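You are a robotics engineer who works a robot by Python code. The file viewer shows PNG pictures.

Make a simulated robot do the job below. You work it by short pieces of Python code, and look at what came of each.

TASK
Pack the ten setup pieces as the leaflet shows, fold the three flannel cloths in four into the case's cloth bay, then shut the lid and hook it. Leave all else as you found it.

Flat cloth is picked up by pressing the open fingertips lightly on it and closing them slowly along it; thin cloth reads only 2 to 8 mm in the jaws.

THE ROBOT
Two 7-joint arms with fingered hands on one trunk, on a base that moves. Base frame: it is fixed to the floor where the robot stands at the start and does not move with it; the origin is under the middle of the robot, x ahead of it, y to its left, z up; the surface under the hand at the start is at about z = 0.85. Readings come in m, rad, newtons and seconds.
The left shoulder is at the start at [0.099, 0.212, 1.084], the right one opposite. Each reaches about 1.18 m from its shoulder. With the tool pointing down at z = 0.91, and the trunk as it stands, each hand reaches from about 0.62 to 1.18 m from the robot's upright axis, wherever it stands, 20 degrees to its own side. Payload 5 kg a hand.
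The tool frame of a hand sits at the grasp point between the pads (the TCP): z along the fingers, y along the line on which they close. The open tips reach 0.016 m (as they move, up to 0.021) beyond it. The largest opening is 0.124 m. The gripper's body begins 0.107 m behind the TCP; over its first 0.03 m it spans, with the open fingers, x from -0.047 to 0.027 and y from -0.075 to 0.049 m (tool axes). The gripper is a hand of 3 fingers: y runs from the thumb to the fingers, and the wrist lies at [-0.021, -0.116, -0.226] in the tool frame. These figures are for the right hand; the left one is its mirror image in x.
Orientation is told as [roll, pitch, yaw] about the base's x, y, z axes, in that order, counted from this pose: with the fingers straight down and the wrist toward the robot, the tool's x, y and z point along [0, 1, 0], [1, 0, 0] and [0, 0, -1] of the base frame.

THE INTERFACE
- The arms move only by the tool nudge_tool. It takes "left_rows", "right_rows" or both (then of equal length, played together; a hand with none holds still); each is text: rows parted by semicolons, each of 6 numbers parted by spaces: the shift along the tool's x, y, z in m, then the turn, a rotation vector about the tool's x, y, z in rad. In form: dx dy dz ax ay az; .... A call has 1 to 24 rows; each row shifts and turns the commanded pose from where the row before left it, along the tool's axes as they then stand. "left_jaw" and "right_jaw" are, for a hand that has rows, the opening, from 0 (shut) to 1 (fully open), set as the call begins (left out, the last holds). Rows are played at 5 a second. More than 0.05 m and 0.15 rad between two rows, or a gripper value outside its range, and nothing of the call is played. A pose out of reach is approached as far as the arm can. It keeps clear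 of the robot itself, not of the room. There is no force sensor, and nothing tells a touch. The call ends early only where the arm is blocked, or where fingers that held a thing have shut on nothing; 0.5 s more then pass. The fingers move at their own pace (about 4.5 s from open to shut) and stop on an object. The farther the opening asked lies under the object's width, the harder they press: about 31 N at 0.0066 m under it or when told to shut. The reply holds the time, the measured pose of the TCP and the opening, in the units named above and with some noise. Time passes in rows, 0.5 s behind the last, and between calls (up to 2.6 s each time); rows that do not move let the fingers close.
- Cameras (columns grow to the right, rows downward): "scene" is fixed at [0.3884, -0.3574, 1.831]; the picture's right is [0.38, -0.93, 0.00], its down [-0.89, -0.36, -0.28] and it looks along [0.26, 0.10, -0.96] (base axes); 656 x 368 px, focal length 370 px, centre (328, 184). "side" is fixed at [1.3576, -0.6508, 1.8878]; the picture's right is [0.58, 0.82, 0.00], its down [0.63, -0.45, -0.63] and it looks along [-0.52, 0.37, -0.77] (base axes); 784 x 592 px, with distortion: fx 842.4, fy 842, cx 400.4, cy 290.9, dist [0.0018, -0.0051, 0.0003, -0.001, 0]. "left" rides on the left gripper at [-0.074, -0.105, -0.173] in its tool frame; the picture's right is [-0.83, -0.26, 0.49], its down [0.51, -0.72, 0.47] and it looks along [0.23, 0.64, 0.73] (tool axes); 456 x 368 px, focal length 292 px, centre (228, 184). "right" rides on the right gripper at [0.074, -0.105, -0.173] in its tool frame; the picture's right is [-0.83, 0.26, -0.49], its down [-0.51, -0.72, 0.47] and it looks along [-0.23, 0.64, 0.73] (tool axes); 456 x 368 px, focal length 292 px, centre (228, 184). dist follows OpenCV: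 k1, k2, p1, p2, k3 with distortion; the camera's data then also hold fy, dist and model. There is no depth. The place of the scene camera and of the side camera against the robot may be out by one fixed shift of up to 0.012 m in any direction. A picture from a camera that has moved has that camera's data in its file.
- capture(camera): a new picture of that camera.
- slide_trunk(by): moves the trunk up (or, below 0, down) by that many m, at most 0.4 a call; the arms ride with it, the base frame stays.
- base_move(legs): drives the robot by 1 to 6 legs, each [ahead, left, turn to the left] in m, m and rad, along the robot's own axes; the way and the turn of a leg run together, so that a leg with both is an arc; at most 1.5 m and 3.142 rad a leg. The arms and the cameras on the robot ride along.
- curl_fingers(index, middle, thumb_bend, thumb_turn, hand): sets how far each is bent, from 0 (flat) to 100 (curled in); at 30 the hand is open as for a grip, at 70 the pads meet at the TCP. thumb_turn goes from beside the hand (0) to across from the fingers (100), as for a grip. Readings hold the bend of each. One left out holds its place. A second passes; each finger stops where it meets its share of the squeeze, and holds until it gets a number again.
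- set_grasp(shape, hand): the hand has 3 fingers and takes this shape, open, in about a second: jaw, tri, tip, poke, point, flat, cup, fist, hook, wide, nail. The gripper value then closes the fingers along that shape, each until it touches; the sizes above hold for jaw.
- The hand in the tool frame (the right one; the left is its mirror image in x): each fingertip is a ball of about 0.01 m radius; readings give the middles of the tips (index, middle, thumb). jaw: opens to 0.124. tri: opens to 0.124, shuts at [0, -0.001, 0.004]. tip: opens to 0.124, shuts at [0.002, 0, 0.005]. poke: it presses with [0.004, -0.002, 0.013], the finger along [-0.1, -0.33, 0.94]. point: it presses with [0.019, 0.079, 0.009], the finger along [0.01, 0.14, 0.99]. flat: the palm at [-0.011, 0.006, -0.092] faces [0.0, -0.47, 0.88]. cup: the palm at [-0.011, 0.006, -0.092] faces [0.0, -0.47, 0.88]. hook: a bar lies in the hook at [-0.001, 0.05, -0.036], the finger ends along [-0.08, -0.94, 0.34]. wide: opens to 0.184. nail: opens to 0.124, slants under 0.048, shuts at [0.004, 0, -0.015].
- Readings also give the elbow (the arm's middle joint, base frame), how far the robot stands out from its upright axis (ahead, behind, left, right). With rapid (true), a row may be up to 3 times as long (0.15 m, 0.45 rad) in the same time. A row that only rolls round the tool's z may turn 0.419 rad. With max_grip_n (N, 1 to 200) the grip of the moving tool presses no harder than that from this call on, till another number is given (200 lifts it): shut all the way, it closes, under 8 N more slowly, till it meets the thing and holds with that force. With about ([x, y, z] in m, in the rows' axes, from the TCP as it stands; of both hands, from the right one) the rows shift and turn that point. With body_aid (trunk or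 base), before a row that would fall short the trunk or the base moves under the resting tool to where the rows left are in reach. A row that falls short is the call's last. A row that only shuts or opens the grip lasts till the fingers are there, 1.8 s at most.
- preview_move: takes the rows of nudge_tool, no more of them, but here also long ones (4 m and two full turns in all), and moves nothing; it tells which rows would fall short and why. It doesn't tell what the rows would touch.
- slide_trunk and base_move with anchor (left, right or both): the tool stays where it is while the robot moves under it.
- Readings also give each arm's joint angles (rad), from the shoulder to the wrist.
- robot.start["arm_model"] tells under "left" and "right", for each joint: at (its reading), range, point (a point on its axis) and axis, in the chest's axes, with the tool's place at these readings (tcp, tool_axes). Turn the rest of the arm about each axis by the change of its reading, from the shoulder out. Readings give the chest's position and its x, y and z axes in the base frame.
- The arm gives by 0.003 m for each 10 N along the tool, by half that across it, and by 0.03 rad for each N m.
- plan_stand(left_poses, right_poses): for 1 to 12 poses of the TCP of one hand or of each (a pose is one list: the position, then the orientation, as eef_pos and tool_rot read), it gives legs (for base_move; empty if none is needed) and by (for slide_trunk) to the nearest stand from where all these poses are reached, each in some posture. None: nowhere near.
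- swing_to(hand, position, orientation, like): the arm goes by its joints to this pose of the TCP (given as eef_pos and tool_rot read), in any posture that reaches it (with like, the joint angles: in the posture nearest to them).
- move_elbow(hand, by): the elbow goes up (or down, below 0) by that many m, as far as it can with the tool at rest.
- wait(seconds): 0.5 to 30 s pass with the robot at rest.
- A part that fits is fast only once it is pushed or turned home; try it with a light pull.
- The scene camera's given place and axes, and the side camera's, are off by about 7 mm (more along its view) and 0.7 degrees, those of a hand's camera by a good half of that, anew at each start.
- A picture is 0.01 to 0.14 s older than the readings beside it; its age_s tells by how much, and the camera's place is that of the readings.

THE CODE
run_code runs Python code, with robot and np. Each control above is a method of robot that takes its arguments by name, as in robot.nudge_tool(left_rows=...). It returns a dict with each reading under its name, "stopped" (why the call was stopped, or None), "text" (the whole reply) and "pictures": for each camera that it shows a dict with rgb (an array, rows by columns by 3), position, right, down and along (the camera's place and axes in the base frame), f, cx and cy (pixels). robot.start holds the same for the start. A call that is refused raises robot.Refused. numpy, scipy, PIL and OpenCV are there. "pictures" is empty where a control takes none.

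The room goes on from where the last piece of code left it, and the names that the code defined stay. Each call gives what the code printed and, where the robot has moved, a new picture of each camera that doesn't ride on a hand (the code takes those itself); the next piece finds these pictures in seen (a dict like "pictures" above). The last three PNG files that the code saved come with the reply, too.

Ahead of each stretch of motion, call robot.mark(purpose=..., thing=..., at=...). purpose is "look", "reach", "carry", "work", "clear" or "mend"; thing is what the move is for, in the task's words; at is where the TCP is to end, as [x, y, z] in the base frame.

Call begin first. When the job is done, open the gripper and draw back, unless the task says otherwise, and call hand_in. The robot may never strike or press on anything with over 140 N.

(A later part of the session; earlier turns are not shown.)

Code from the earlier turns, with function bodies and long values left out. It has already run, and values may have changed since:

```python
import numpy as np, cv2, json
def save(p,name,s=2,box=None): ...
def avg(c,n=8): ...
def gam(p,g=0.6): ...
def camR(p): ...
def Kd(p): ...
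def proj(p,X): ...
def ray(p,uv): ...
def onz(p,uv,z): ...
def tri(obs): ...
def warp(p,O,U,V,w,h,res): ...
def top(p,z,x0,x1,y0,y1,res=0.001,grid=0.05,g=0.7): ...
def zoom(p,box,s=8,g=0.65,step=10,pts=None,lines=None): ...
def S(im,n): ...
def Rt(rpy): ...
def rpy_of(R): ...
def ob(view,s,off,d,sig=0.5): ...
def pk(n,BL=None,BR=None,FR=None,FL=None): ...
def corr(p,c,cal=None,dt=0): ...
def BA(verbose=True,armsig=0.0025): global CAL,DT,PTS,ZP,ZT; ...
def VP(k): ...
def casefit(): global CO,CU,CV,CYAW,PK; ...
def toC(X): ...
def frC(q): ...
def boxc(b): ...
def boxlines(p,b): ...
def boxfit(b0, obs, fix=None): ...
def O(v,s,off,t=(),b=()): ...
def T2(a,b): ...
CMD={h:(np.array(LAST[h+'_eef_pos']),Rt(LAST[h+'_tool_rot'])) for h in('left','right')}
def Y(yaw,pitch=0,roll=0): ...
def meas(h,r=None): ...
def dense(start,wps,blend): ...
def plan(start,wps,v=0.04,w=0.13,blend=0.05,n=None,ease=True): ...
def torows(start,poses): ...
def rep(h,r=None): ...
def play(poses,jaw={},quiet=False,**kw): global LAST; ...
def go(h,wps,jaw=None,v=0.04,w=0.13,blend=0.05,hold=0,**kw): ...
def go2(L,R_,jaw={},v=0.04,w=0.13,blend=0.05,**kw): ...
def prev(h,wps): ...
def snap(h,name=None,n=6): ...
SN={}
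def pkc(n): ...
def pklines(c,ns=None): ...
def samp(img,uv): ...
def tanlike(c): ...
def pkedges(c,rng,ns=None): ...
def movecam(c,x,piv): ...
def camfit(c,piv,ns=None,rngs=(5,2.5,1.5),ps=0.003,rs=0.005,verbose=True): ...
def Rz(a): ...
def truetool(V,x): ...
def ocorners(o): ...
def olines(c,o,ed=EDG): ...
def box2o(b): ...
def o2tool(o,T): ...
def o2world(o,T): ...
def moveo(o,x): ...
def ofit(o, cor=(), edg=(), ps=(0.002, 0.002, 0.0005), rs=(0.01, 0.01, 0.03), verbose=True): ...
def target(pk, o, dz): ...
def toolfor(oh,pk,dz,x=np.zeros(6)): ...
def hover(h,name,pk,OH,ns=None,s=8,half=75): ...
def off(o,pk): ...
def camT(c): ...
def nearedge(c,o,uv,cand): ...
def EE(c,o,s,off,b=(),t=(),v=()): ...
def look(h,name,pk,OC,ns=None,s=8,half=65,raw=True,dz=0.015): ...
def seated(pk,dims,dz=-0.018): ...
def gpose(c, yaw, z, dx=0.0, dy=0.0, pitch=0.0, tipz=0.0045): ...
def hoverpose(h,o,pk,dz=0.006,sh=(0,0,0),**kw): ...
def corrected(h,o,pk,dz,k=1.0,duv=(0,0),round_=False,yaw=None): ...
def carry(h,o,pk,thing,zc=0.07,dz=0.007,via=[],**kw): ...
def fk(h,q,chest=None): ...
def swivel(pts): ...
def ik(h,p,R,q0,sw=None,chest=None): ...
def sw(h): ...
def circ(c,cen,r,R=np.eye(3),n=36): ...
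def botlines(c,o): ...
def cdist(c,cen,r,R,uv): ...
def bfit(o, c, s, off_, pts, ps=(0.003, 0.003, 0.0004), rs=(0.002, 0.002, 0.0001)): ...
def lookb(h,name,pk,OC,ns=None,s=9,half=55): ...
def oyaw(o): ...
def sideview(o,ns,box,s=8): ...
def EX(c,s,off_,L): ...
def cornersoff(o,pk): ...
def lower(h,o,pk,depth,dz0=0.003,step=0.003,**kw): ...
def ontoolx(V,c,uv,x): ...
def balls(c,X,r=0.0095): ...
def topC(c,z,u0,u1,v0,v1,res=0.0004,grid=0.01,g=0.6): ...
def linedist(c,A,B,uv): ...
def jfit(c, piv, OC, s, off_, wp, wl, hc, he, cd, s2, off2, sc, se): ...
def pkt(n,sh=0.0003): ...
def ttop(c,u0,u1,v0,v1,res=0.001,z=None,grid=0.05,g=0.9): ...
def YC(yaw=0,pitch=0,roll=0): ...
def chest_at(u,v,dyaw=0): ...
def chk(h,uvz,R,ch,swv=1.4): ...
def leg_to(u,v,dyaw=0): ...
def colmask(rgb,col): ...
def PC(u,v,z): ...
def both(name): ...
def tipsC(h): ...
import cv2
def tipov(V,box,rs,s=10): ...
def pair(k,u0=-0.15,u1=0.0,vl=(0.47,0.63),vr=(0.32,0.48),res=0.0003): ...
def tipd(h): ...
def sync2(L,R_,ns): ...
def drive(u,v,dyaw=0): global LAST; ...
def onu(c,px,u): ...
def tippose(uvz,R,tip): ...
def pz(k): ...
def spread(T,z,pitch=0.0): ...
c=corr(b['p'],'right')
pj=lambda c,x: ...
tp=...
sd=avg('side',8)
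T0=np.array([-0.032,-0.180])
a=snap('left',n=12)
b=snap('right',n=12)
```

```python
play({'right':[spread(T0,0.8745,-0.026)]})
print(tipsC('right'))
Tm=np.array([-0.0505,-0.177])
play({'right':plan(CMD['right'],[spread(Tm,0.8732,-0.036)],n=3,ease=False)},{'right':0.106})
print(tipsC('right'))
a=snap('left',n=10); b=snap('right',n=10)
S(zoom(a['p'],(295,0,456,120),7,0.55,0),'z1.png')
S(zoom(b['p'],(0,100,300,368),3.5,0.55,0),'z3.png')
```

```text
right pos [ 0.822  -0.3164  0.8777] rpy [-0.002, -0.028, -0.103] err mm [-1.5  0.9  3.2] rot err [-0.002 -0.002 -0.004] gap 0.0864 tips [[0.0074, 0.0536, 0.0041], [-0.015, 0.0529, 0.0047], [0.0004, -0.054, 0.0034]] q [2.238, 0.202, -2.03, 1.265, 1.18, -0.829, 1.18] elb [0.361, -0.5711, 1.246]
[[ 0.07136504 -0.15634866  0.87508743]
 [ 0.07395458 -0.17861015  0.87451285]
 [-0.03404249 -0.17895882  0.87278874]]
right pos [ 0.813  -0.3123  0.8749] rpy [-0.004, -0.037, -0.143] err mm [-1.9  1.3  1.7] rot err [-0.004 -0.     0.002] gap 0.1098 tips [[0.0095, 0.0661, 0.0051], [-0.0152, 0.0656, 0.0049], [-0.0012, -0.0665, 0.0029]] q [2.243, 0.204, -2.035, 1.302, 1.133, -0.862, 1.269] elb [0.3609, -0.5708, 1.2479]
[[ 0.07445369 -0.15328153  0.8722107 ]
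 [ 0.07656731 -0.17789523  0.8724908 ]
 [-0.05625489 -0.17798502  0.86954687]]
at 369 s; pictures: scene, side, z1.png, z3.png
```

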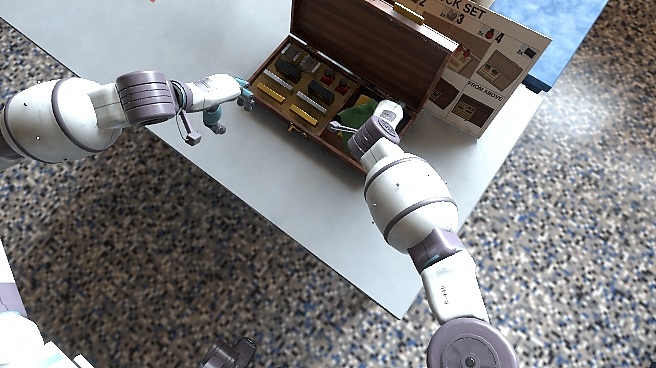

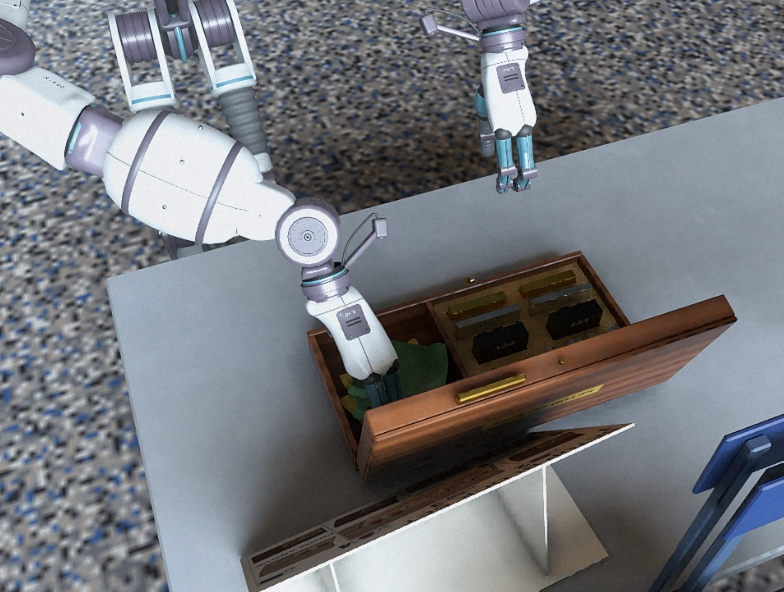

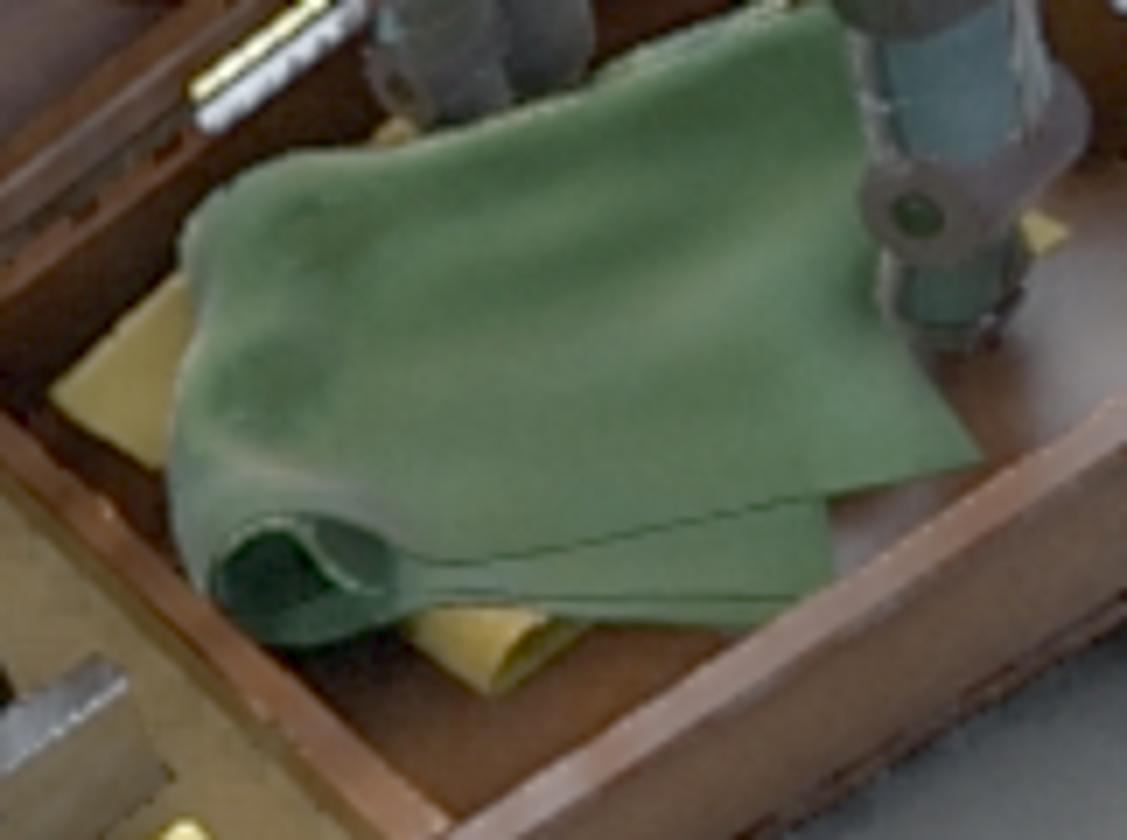

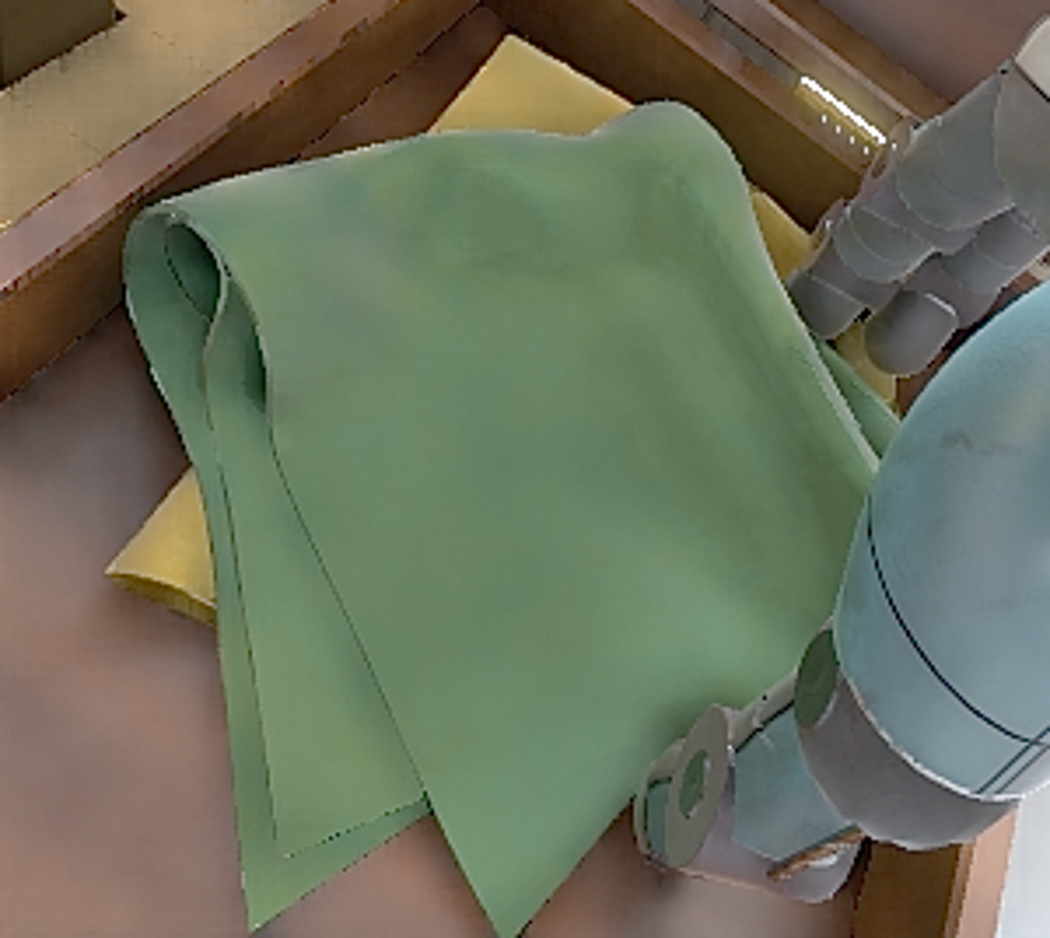

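```python
a=snap('left',n=20); b=snap('right',n=20); sd=avg('side',20); sc=avg('scene',12)
S(zoom(a['p'],(396,10,456,75),14,0.5,0),'z1.png')
S(zoom(b['p'],(150,280,270,368),9,0.5,0),'z3.png')
S(zoom(sd,(325,345,395,425),11,0.45,0),'z2.png')
```

```text
at 369 s; pictures: z1.png, z3.png, z2.png
```

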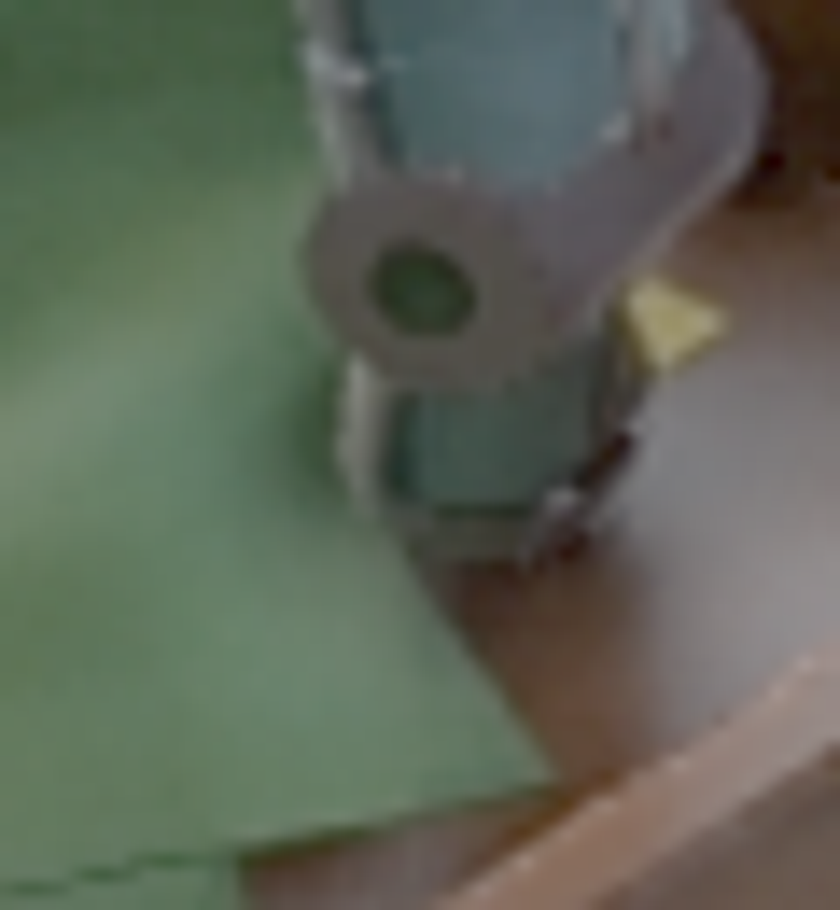

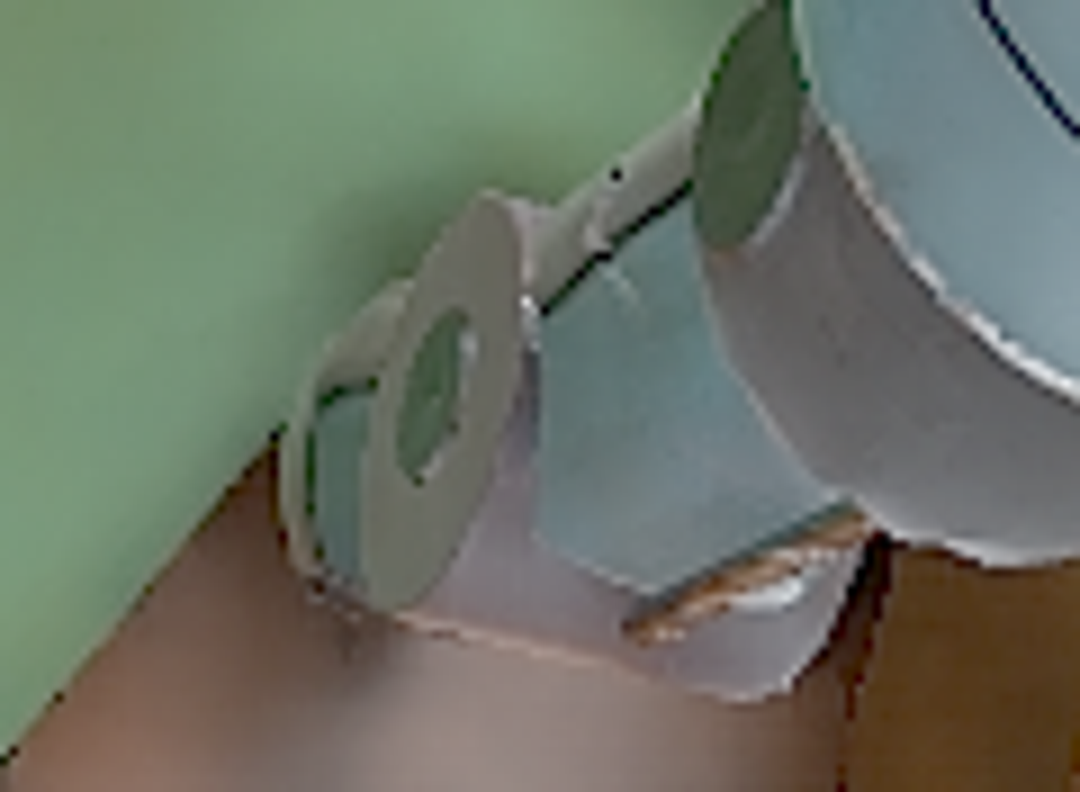

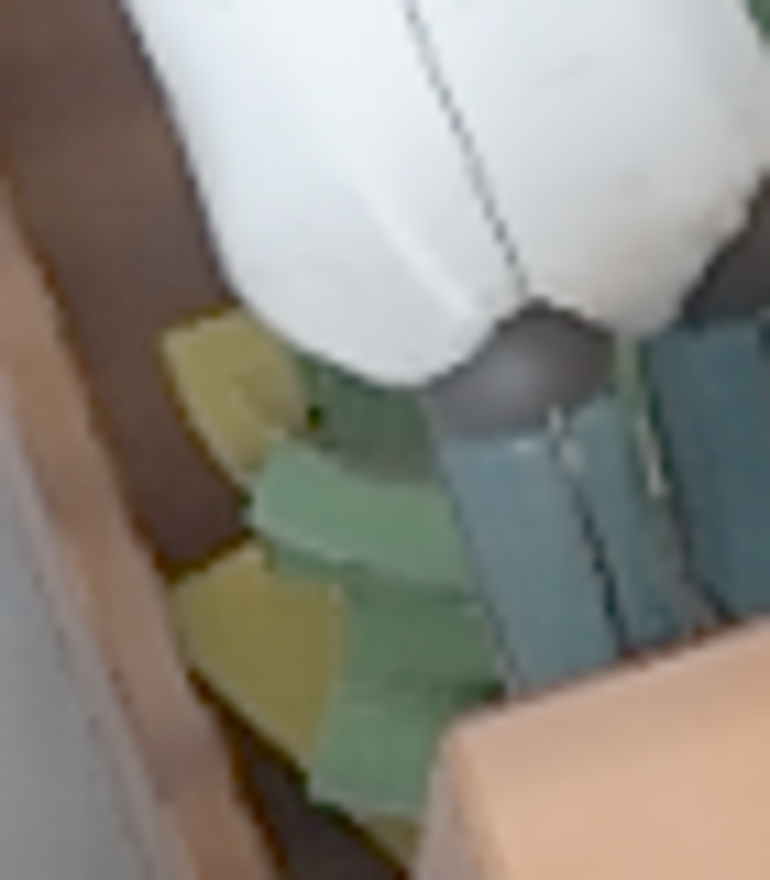

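```python
T1=np.array([-0.0675,-0.1745])
play({'right':plan(CMD['right'],[spread(T1,0.8715,-0.044)],n=3,ease=False)},{'right':0.124})
print(tipsC('right'))
robot.mark(purpose='clear',thing='green flannel cloth',at=list(PC(-0.02,-0.22,1.0)))
p,R=CMD['right']
go('right',[(p+[0,0,0.06],R),(PC(-0.02,-0.22,1.0),YC(0.06,0.0))],v=0.025,w=0.1,blend=0.02)
a=snap('left',n=10); b=snap('right','gm3R',n=12)
S(zoom(a['p'],(295,0,456,120),7,0.55,0),'z1.png')
S(np.array(topC(corr(b['p'],'right'),0.865,-0.13,0.13,-0.25,0.0,0.0003,0.02)),'t.png')
```

```text
right pos [ 0.8058 -0.3095  0.8736] rpy [0.0, -0.049, -0.169] err mm [-1.2  0.8  2.1] rot err [-0.001 -0.005  0.006] gap 0.1176 tips [[0.0075, 0.0689, 0.0052], [-0.0157, 0.074, 0.0054], [0.0002, -0.0747, 0.0005]] q [2.246, 0.211, -2.037, 1.339, 1.091, -0.885, 1.339] elb [0.3589, -0.5741, 1.2491]
[[ 0.07016823 -0.1557829   0.87178099]
 [ 0.07711724 -0.17849851  0.87183103]
 [-0.07244047 -0.17458783  0.86944176]]
right pos [ 0.7706 -0.353   1.0008] rpy [-0.002, -0.002, -0.19] err mm [-1.3  0.7  0.8] rot err [-0.002 -0.002 -0.001] gap 0.1179 tips [[0.0075, 0.0689, 0.0052], [-0.0166, 0.071, 0.0043], [-0.0002, -0.0724, 0.0012]] q [2.412, 0.339, -1.976, 1.468, 1.281, -1.004, 1.21] elb [0.3168, -0.6239, 1.325]
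at 387 s; pictures: scene, side, z1.png, t.png
```

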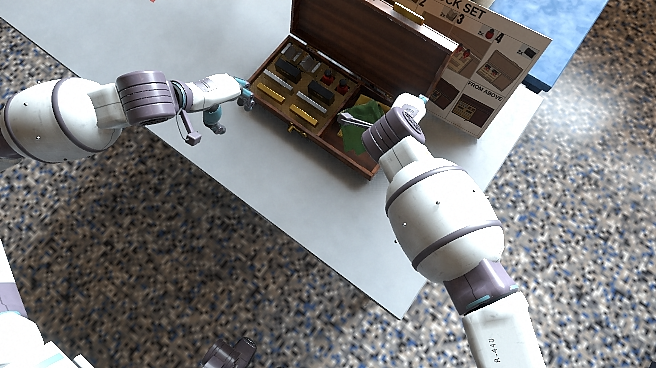

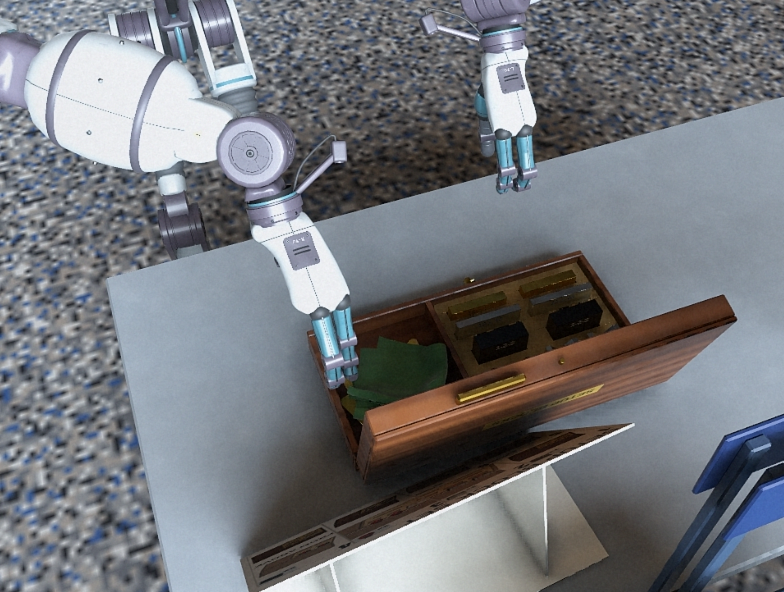

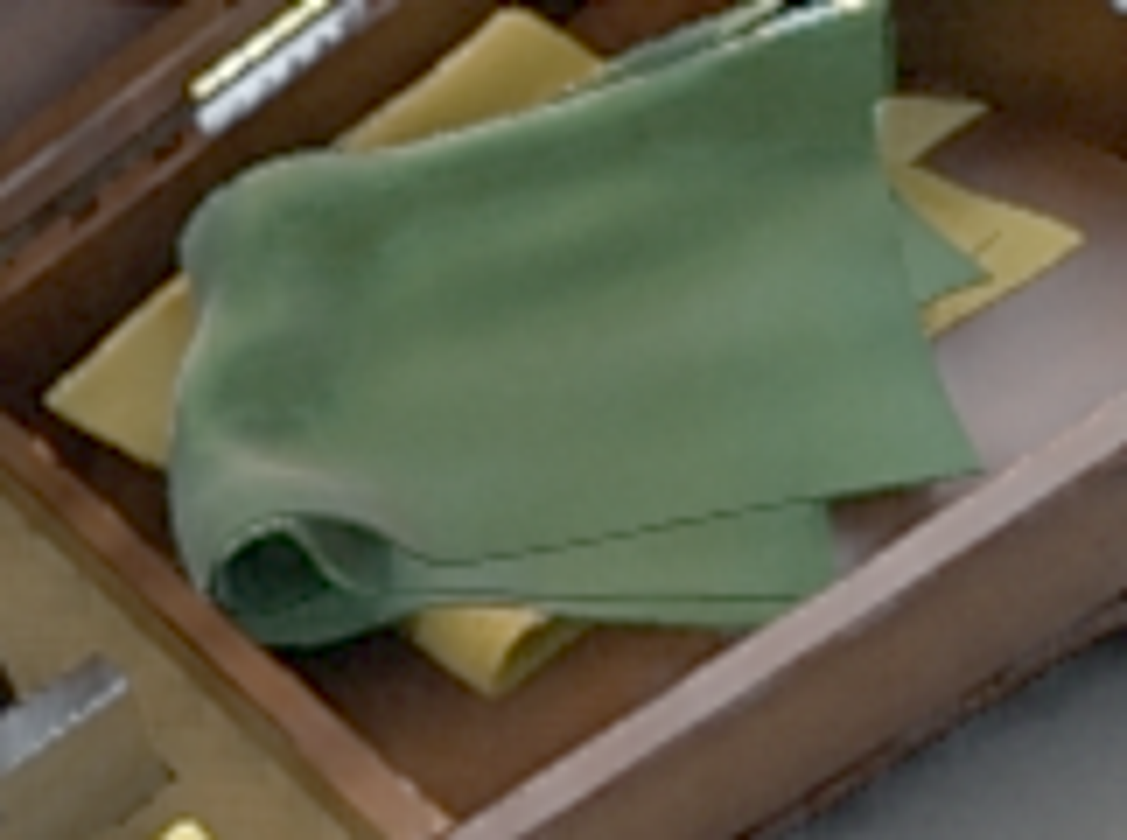

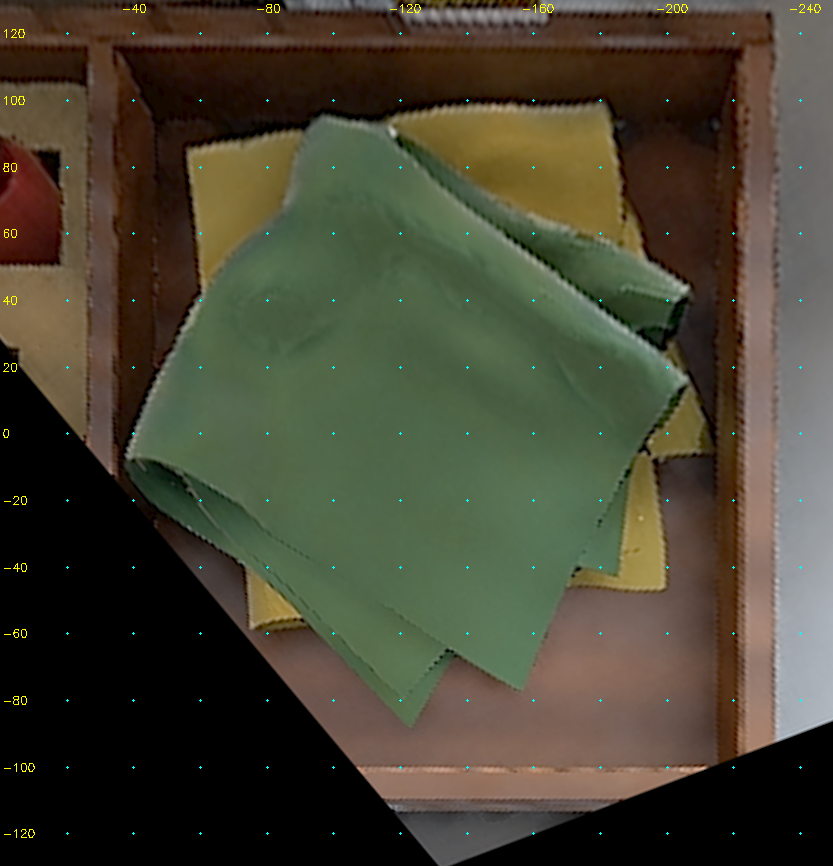

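```python
print([k for k in SN if k.startswith('g')])
ks=[k for k in SN if k.startswith('g') and k.endswith('R') and not k.startswith('gm') and not k.startswith('gr')]
ims=[]
for k in ks:
    im=gam(SN[k]['p']['rgb'],0.7).copy(); cv2.putText(im,k+str(toC(SN[k]['tcp']).round(3)),(5,15),0,0.5,(255,255,0),1); ims.append(im)
while len(ims)%4: ims.append(np.zeros_like(ims[0]))
S(np.vstack([np.hstack(ims[i:i+4]) for i in range(0,len(ims),4)]),'t.png')
```

```text
['g0L', 'g0R', 'g1L', 'g1R', 'g2L', 'g2R', 'g3L', 'g3R', 'g4L', 'g4R', 'g5L', 'g5R', 'g6L', 'g6R', 'g7L', 'g7R', 'g8L', 'g8R', 'g9L', 'g9R', 'g10L', 'g10R', 'g11R', 'g12R', 'g13R', 'g14R', 'g15R', 'gr0L', 'gr0R', 'gr1L', 'gr1R', 'gr2L', 'gr2R', 'gr3R', 'gm0', 'gm1L', 'gm1R', 'gm3R']
at 387 s; pictures: t.png
```

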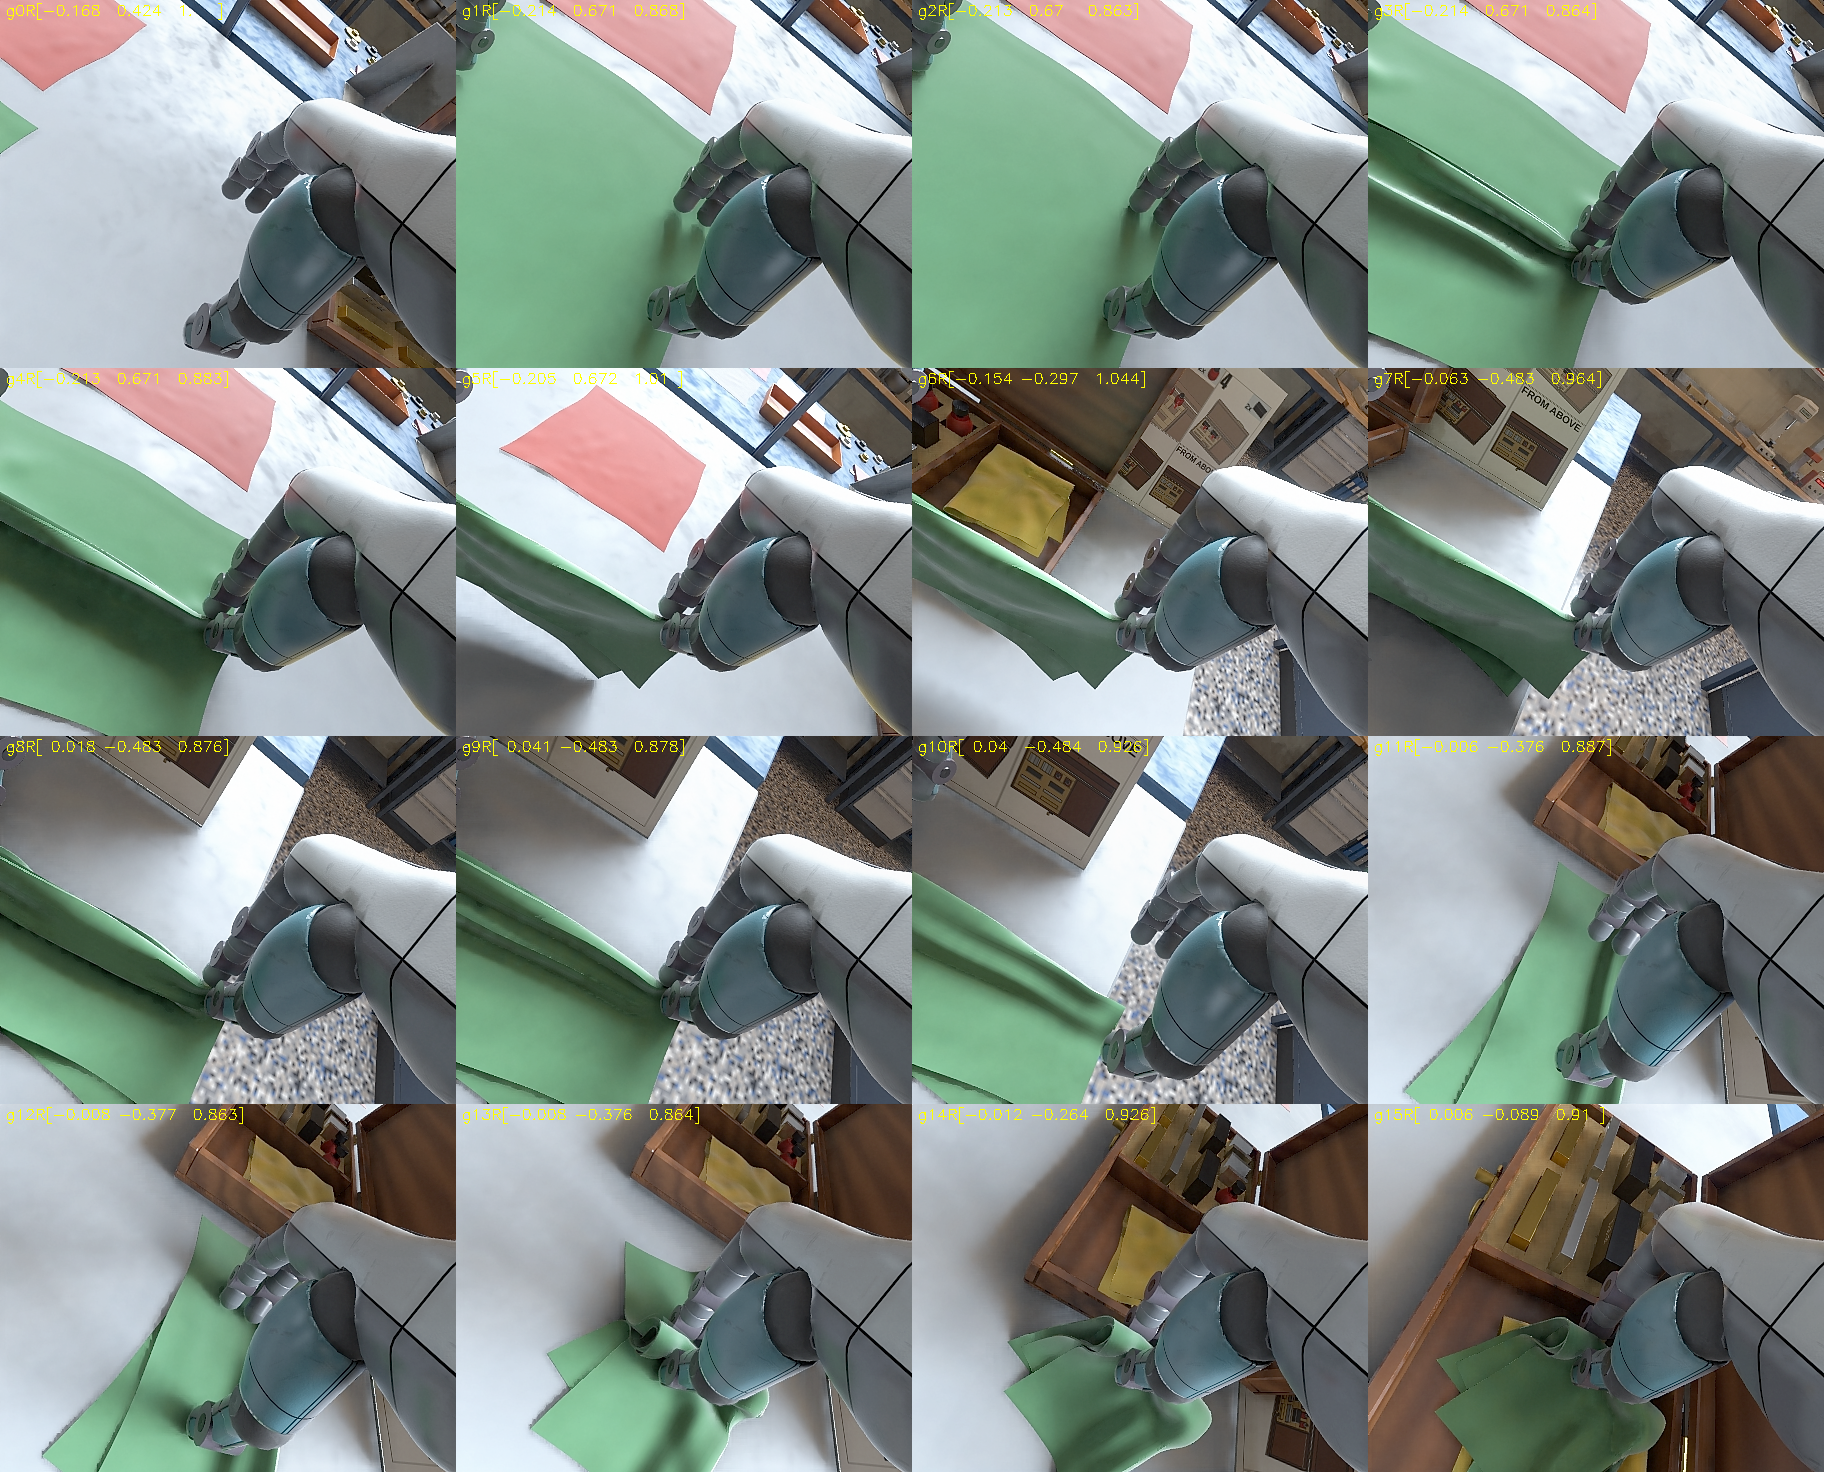

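```python
ks=['g%dL'%i for i in range(2,11)]
ims=[]
for k in ks:
    im=gam(SN[k]['p']['rgb'],0.7).copy(); cv2.putText(im,k+str(toC(SN[k]['tcp']).round(3)),(5,15),0,0.5,(255,0,0),1); ims.append(im)
S(np.vstack([np.hstack(ims[i:i+3]) for i in range(0,len(ims),3)]),'t.png')
i1=np.array(ttop(corr(SN['g10L']['p'],'left'),-0.12,0.10,-0.53,-0.2,0.0005,grid=0.02))
i2=np.array(ttop(corr(SN['g10R']['p'],'right'),-0.12,0.10,-0.53,-0.2,0.0005,grid=0.02))
i3=np.array(ttop(corr(SN['g11R']['p'],'right'),-0.12,0.10,-0.53,-0.2,0.0005,grid=0.02))
i4=np.array(ttop(corr(SN['g13R']['p'],'right'),-0.12,0.10,-0.53,-0.2,0.0005,grid=0.02))
S(np.vstack([np.hstack([i1,i2]),np.hstack([i3,i4])]),'t2.png')
for k in ['g2L','g3L','g4L','g2R','g3R','g4R']: print(k,toC(SN[k]['tcp']).round(4),SN[k]['tips'].tolist())
```

```text
g2L [-0.1996  0.8822  0.8645] [[-0.0084, 0.0402, 0.0045], [0.0156, 0.0417, 0.0037], [-0.0001, -0.0427, 0.0031]]
g3L [-0.2     0.8822  0.8651] [[-0.0085, 0.0068, 0.0048], [0.0156, 0.0072, 0.005], [-0.0003, -0.0135, 0.0033]]
g4L [-0.2001  0.8824  0.8839] [[-0.0083, 0.0064, 0.0061], [0.0156, 0.0049, 0.0047], [0.0004, -0.0116, 0.0049]]
g2R [-0.2131  0.6704  0.8633] [[0.0089, 0.0414, 0.0053], [-0.0159, 0.0408, 0.0055], [0.0002, -0.0415, 0.0037]]
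g3R [-0.2139  0.6707  0.8637] [[0.008, 0.0056, 0.0057], [-0.0155, 0.0043, 0.0046], [-0.0005, -0.0145, 0.0036]]
g4R [-0.2125  0.6705  0.8832] [[0.0077, 0.0049, 0.0056], [-0.0162, 0.0026, 0.0042], [0.0006, -0.0144, 0.0043]]
at 387 s; pictures: t.png, t2.png
```

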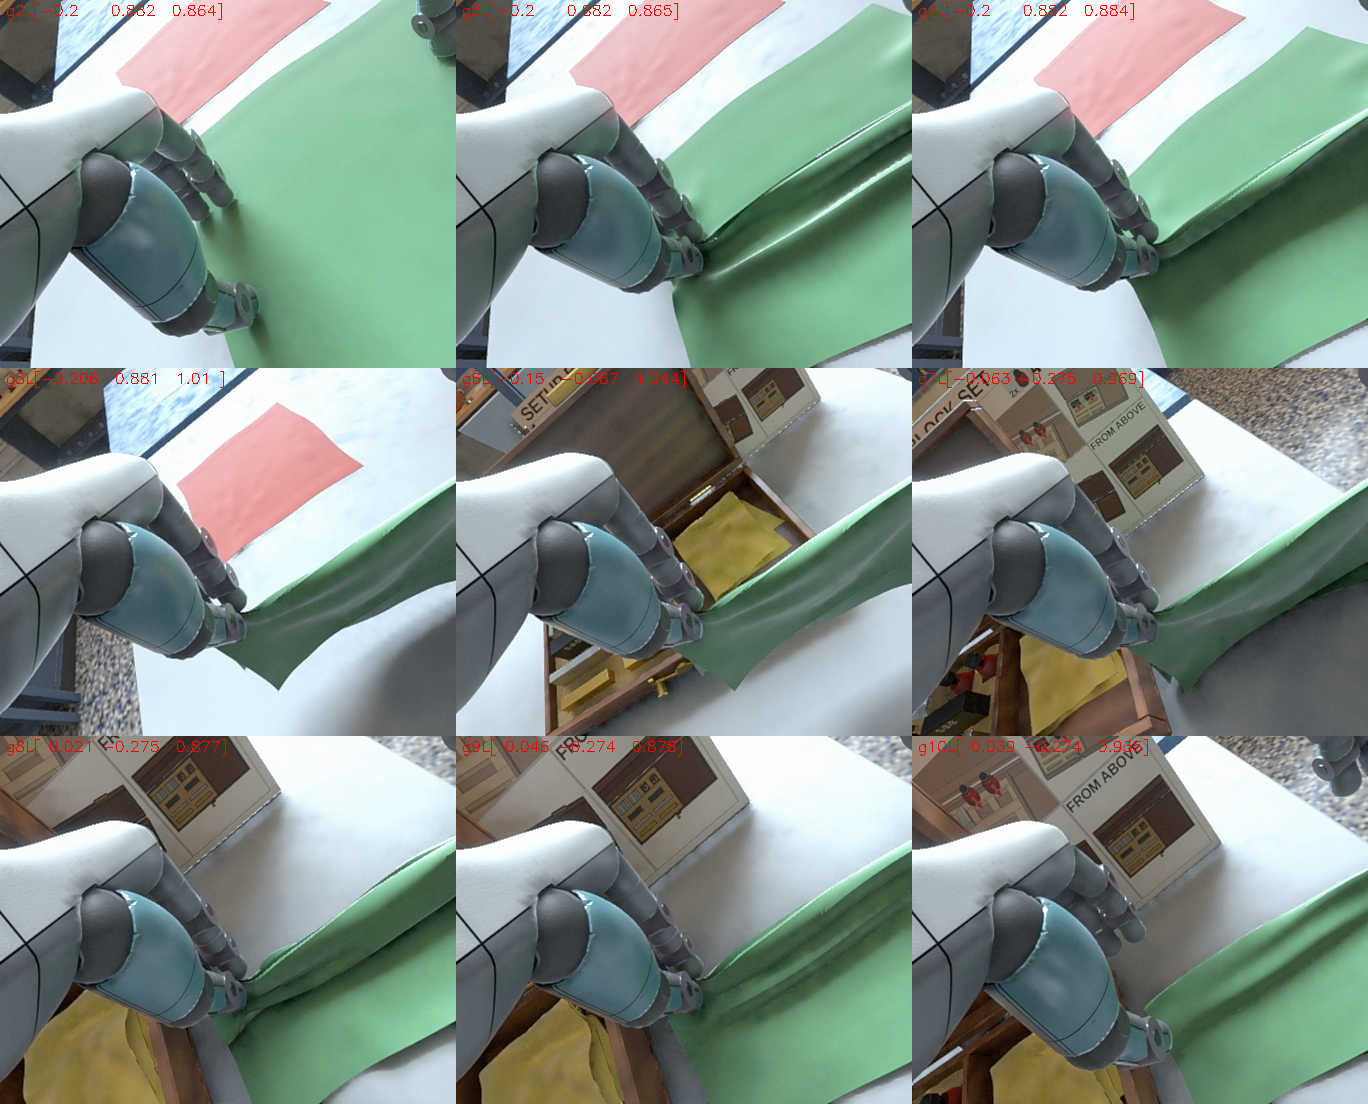

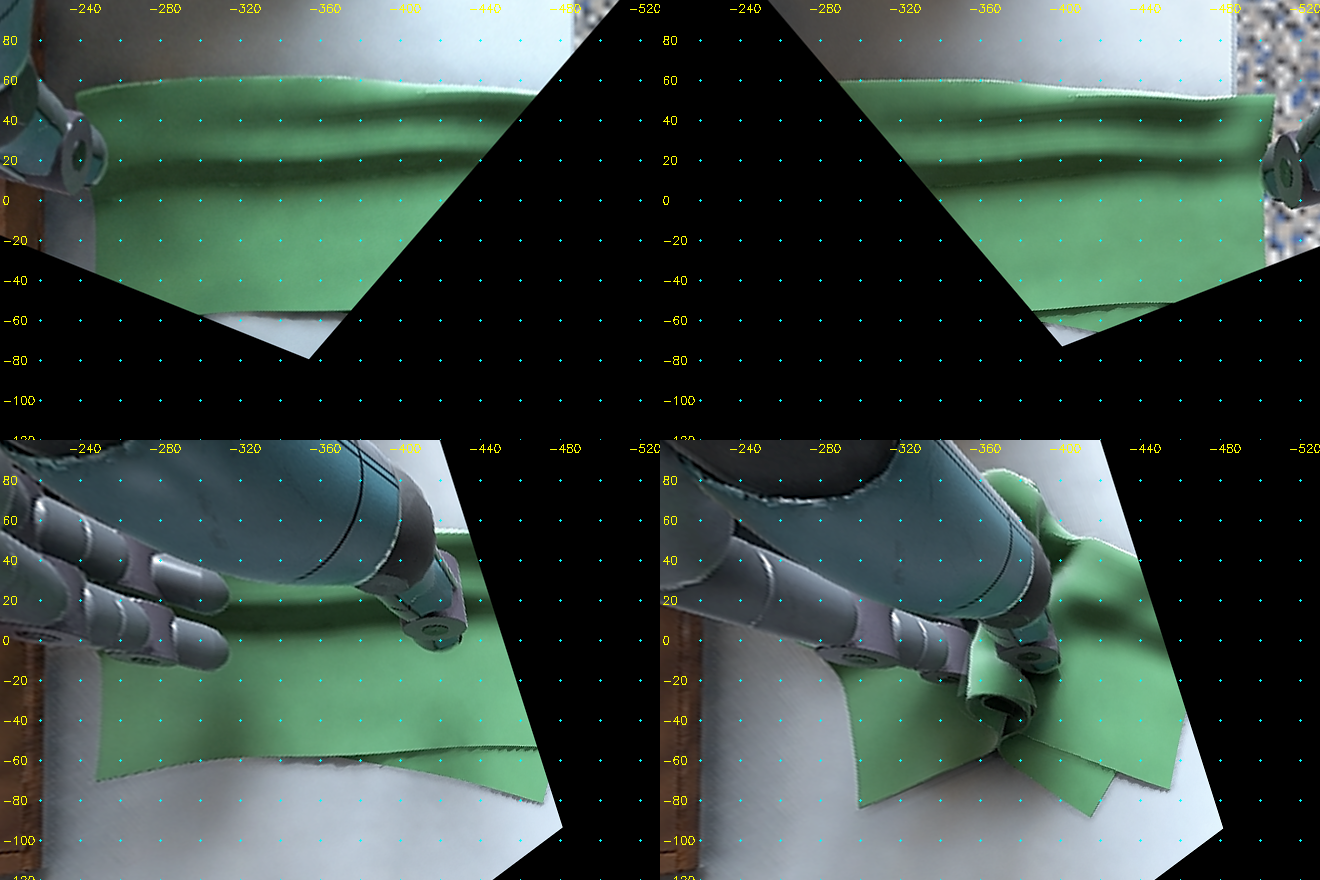

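```python
ks=[k for k in SN if k.startswith('y')]
print(ks)
for k in ks[:36]:
    t=SN[k]['tips']; print(k,toC(SN[k]['tcp']).round(4),'span',round(t[0,1]-t[2,1],4))
kk=[k for k in ks if k.endswith('R')][:16]
ims=[]
for k in kk:
    im=gam(SN[k]['p']['rgb'],0.8).copy(); cv2.putText(im,k+str(toC(SN[k]['tcp']).round(3)),(5,15),0,0.5,(255,0,0),1); ims.append(im)
while len(ims)%4: ims.append(np.zeros_like(ims[0]))
S(np.vstack([np.hstack(ims[i:i+4]) for i in range(0,len(ims),4)]),'t.png')
```

```text
['y0L', 'y0R', 'y1L', 'y1R', 'y2L', 'y2R', 'y3L', 'y3R', 'y4L', 'y4R', 'y5L', 'y5R', 'y6L', 'y6R', 'y7L', 'y7R', 'y8L', 'y8R', 'y9L', 'y9R', 'y10L', 'y10R', 'y11L', 'y11R', 'y12L', 'y12R', 'y13L', 'y13R', 'y14L', 'y14R', 'y15L', 'y15R', 'y16L', 'y16R', 'y17L', 'y17R', 'y18L', 'y18R', 'y19L', 'y19R', 'y20L', 'y20R', 'y21L', 'y21R', 'y22L', 'y22R', 'y23L', 'y23R', 'y24R', 'y25L', 'y25R', 'y26L', 'y26R', 'y27R', 'y28R', 'y29R', 'y30R', 'y31R', 'y32R', 'y33R', 'y34R', 'y35R', 'y36R', 'y37R', 'y38R', 'y39R']
y0L [-0.1888  0.8227  1.1211] span 0.0526
y0R [-0.2157  0.2724  1.0314] span 0.1447
y1L [-0.0955  0.578   0.8722] span 0.0584
y1R [-0.0936  0.3646  0.8717] span 0.057
y2L [-0.1004  0.5779  0.8653] span 0.0562
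y2R [-0.0966  0.3646  0.8642] span 0.0544
y3L [-0.1005  0.5771  0.8658] span 0.0155
y3R [-0.0966  0.3651  0.8644] span 0.0143
y4L [-0.0789  0.5777  0.871 ] span 0.0593
y4R [-0.0732  0.3646  0.869 ] span 0.0612
y5L [-0.0814  0.5787  0.8649] span 0.0585
y5R [-0.0759  0.3647  0.8626] span 0.0612
y6L [-0.0806  0.5778  0.8643] span 0.0332
y6R [-0.0767  0.3649  0.8623] span 0.0319
y7L [-0.0696  0.5785  0.8648] span 0.0556
y7R [-0.0768  0.3649  0.8623] span 0.0331
y8L [-0.0822  0.5765  0.8801] span 0.053
y8R [-0.0793  0.3645  0.8797] span 0.0585
y9L [-0.0822  0.5765  0.8801] span 0.053
y9R [-0.0793  0.3645  0.8797] span 0.0585
y10L [-0.1478  0.5675  0.8693] span 0.061
y10R [-0.1362  0.3588  0.8684] span 0.0615
y11L [-0.149   0.5666  0.8645] span 0.011
y11R [-0.1392  0.3592  0.8639] span 0.0128
y12L [-0.1492  0.5664  0.8647] span 0.0609
y12R [-0.1394  0.3593  0.864 ] span 0.0128
y13L [-0.1491  0.5661  0.8646] span 0.0919
y13R [-0.1394  0.3594  0.864 ] span 0.0128
y14L [-0.1489  0.5661  0.8608] span 0.0214
y14R [-0.1392  0.3593  0.8639] span 0.0128
y15L [-0.143   0.5685  0.9139] span 0.0069
y15R [-0.1403  0.3579  0.9111] span 0.008
y16L [-0.143   0.5685  0.9139] span 0.0069
y16R [-0.1403  0.3579  0.9111] span 0.008
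y17L [-0.1437  0.5684  0.9146] span 0.0092
y17R [-0.1621  0.386   0.8874] span 0.0674
at 387 s; pictures: t.png
```

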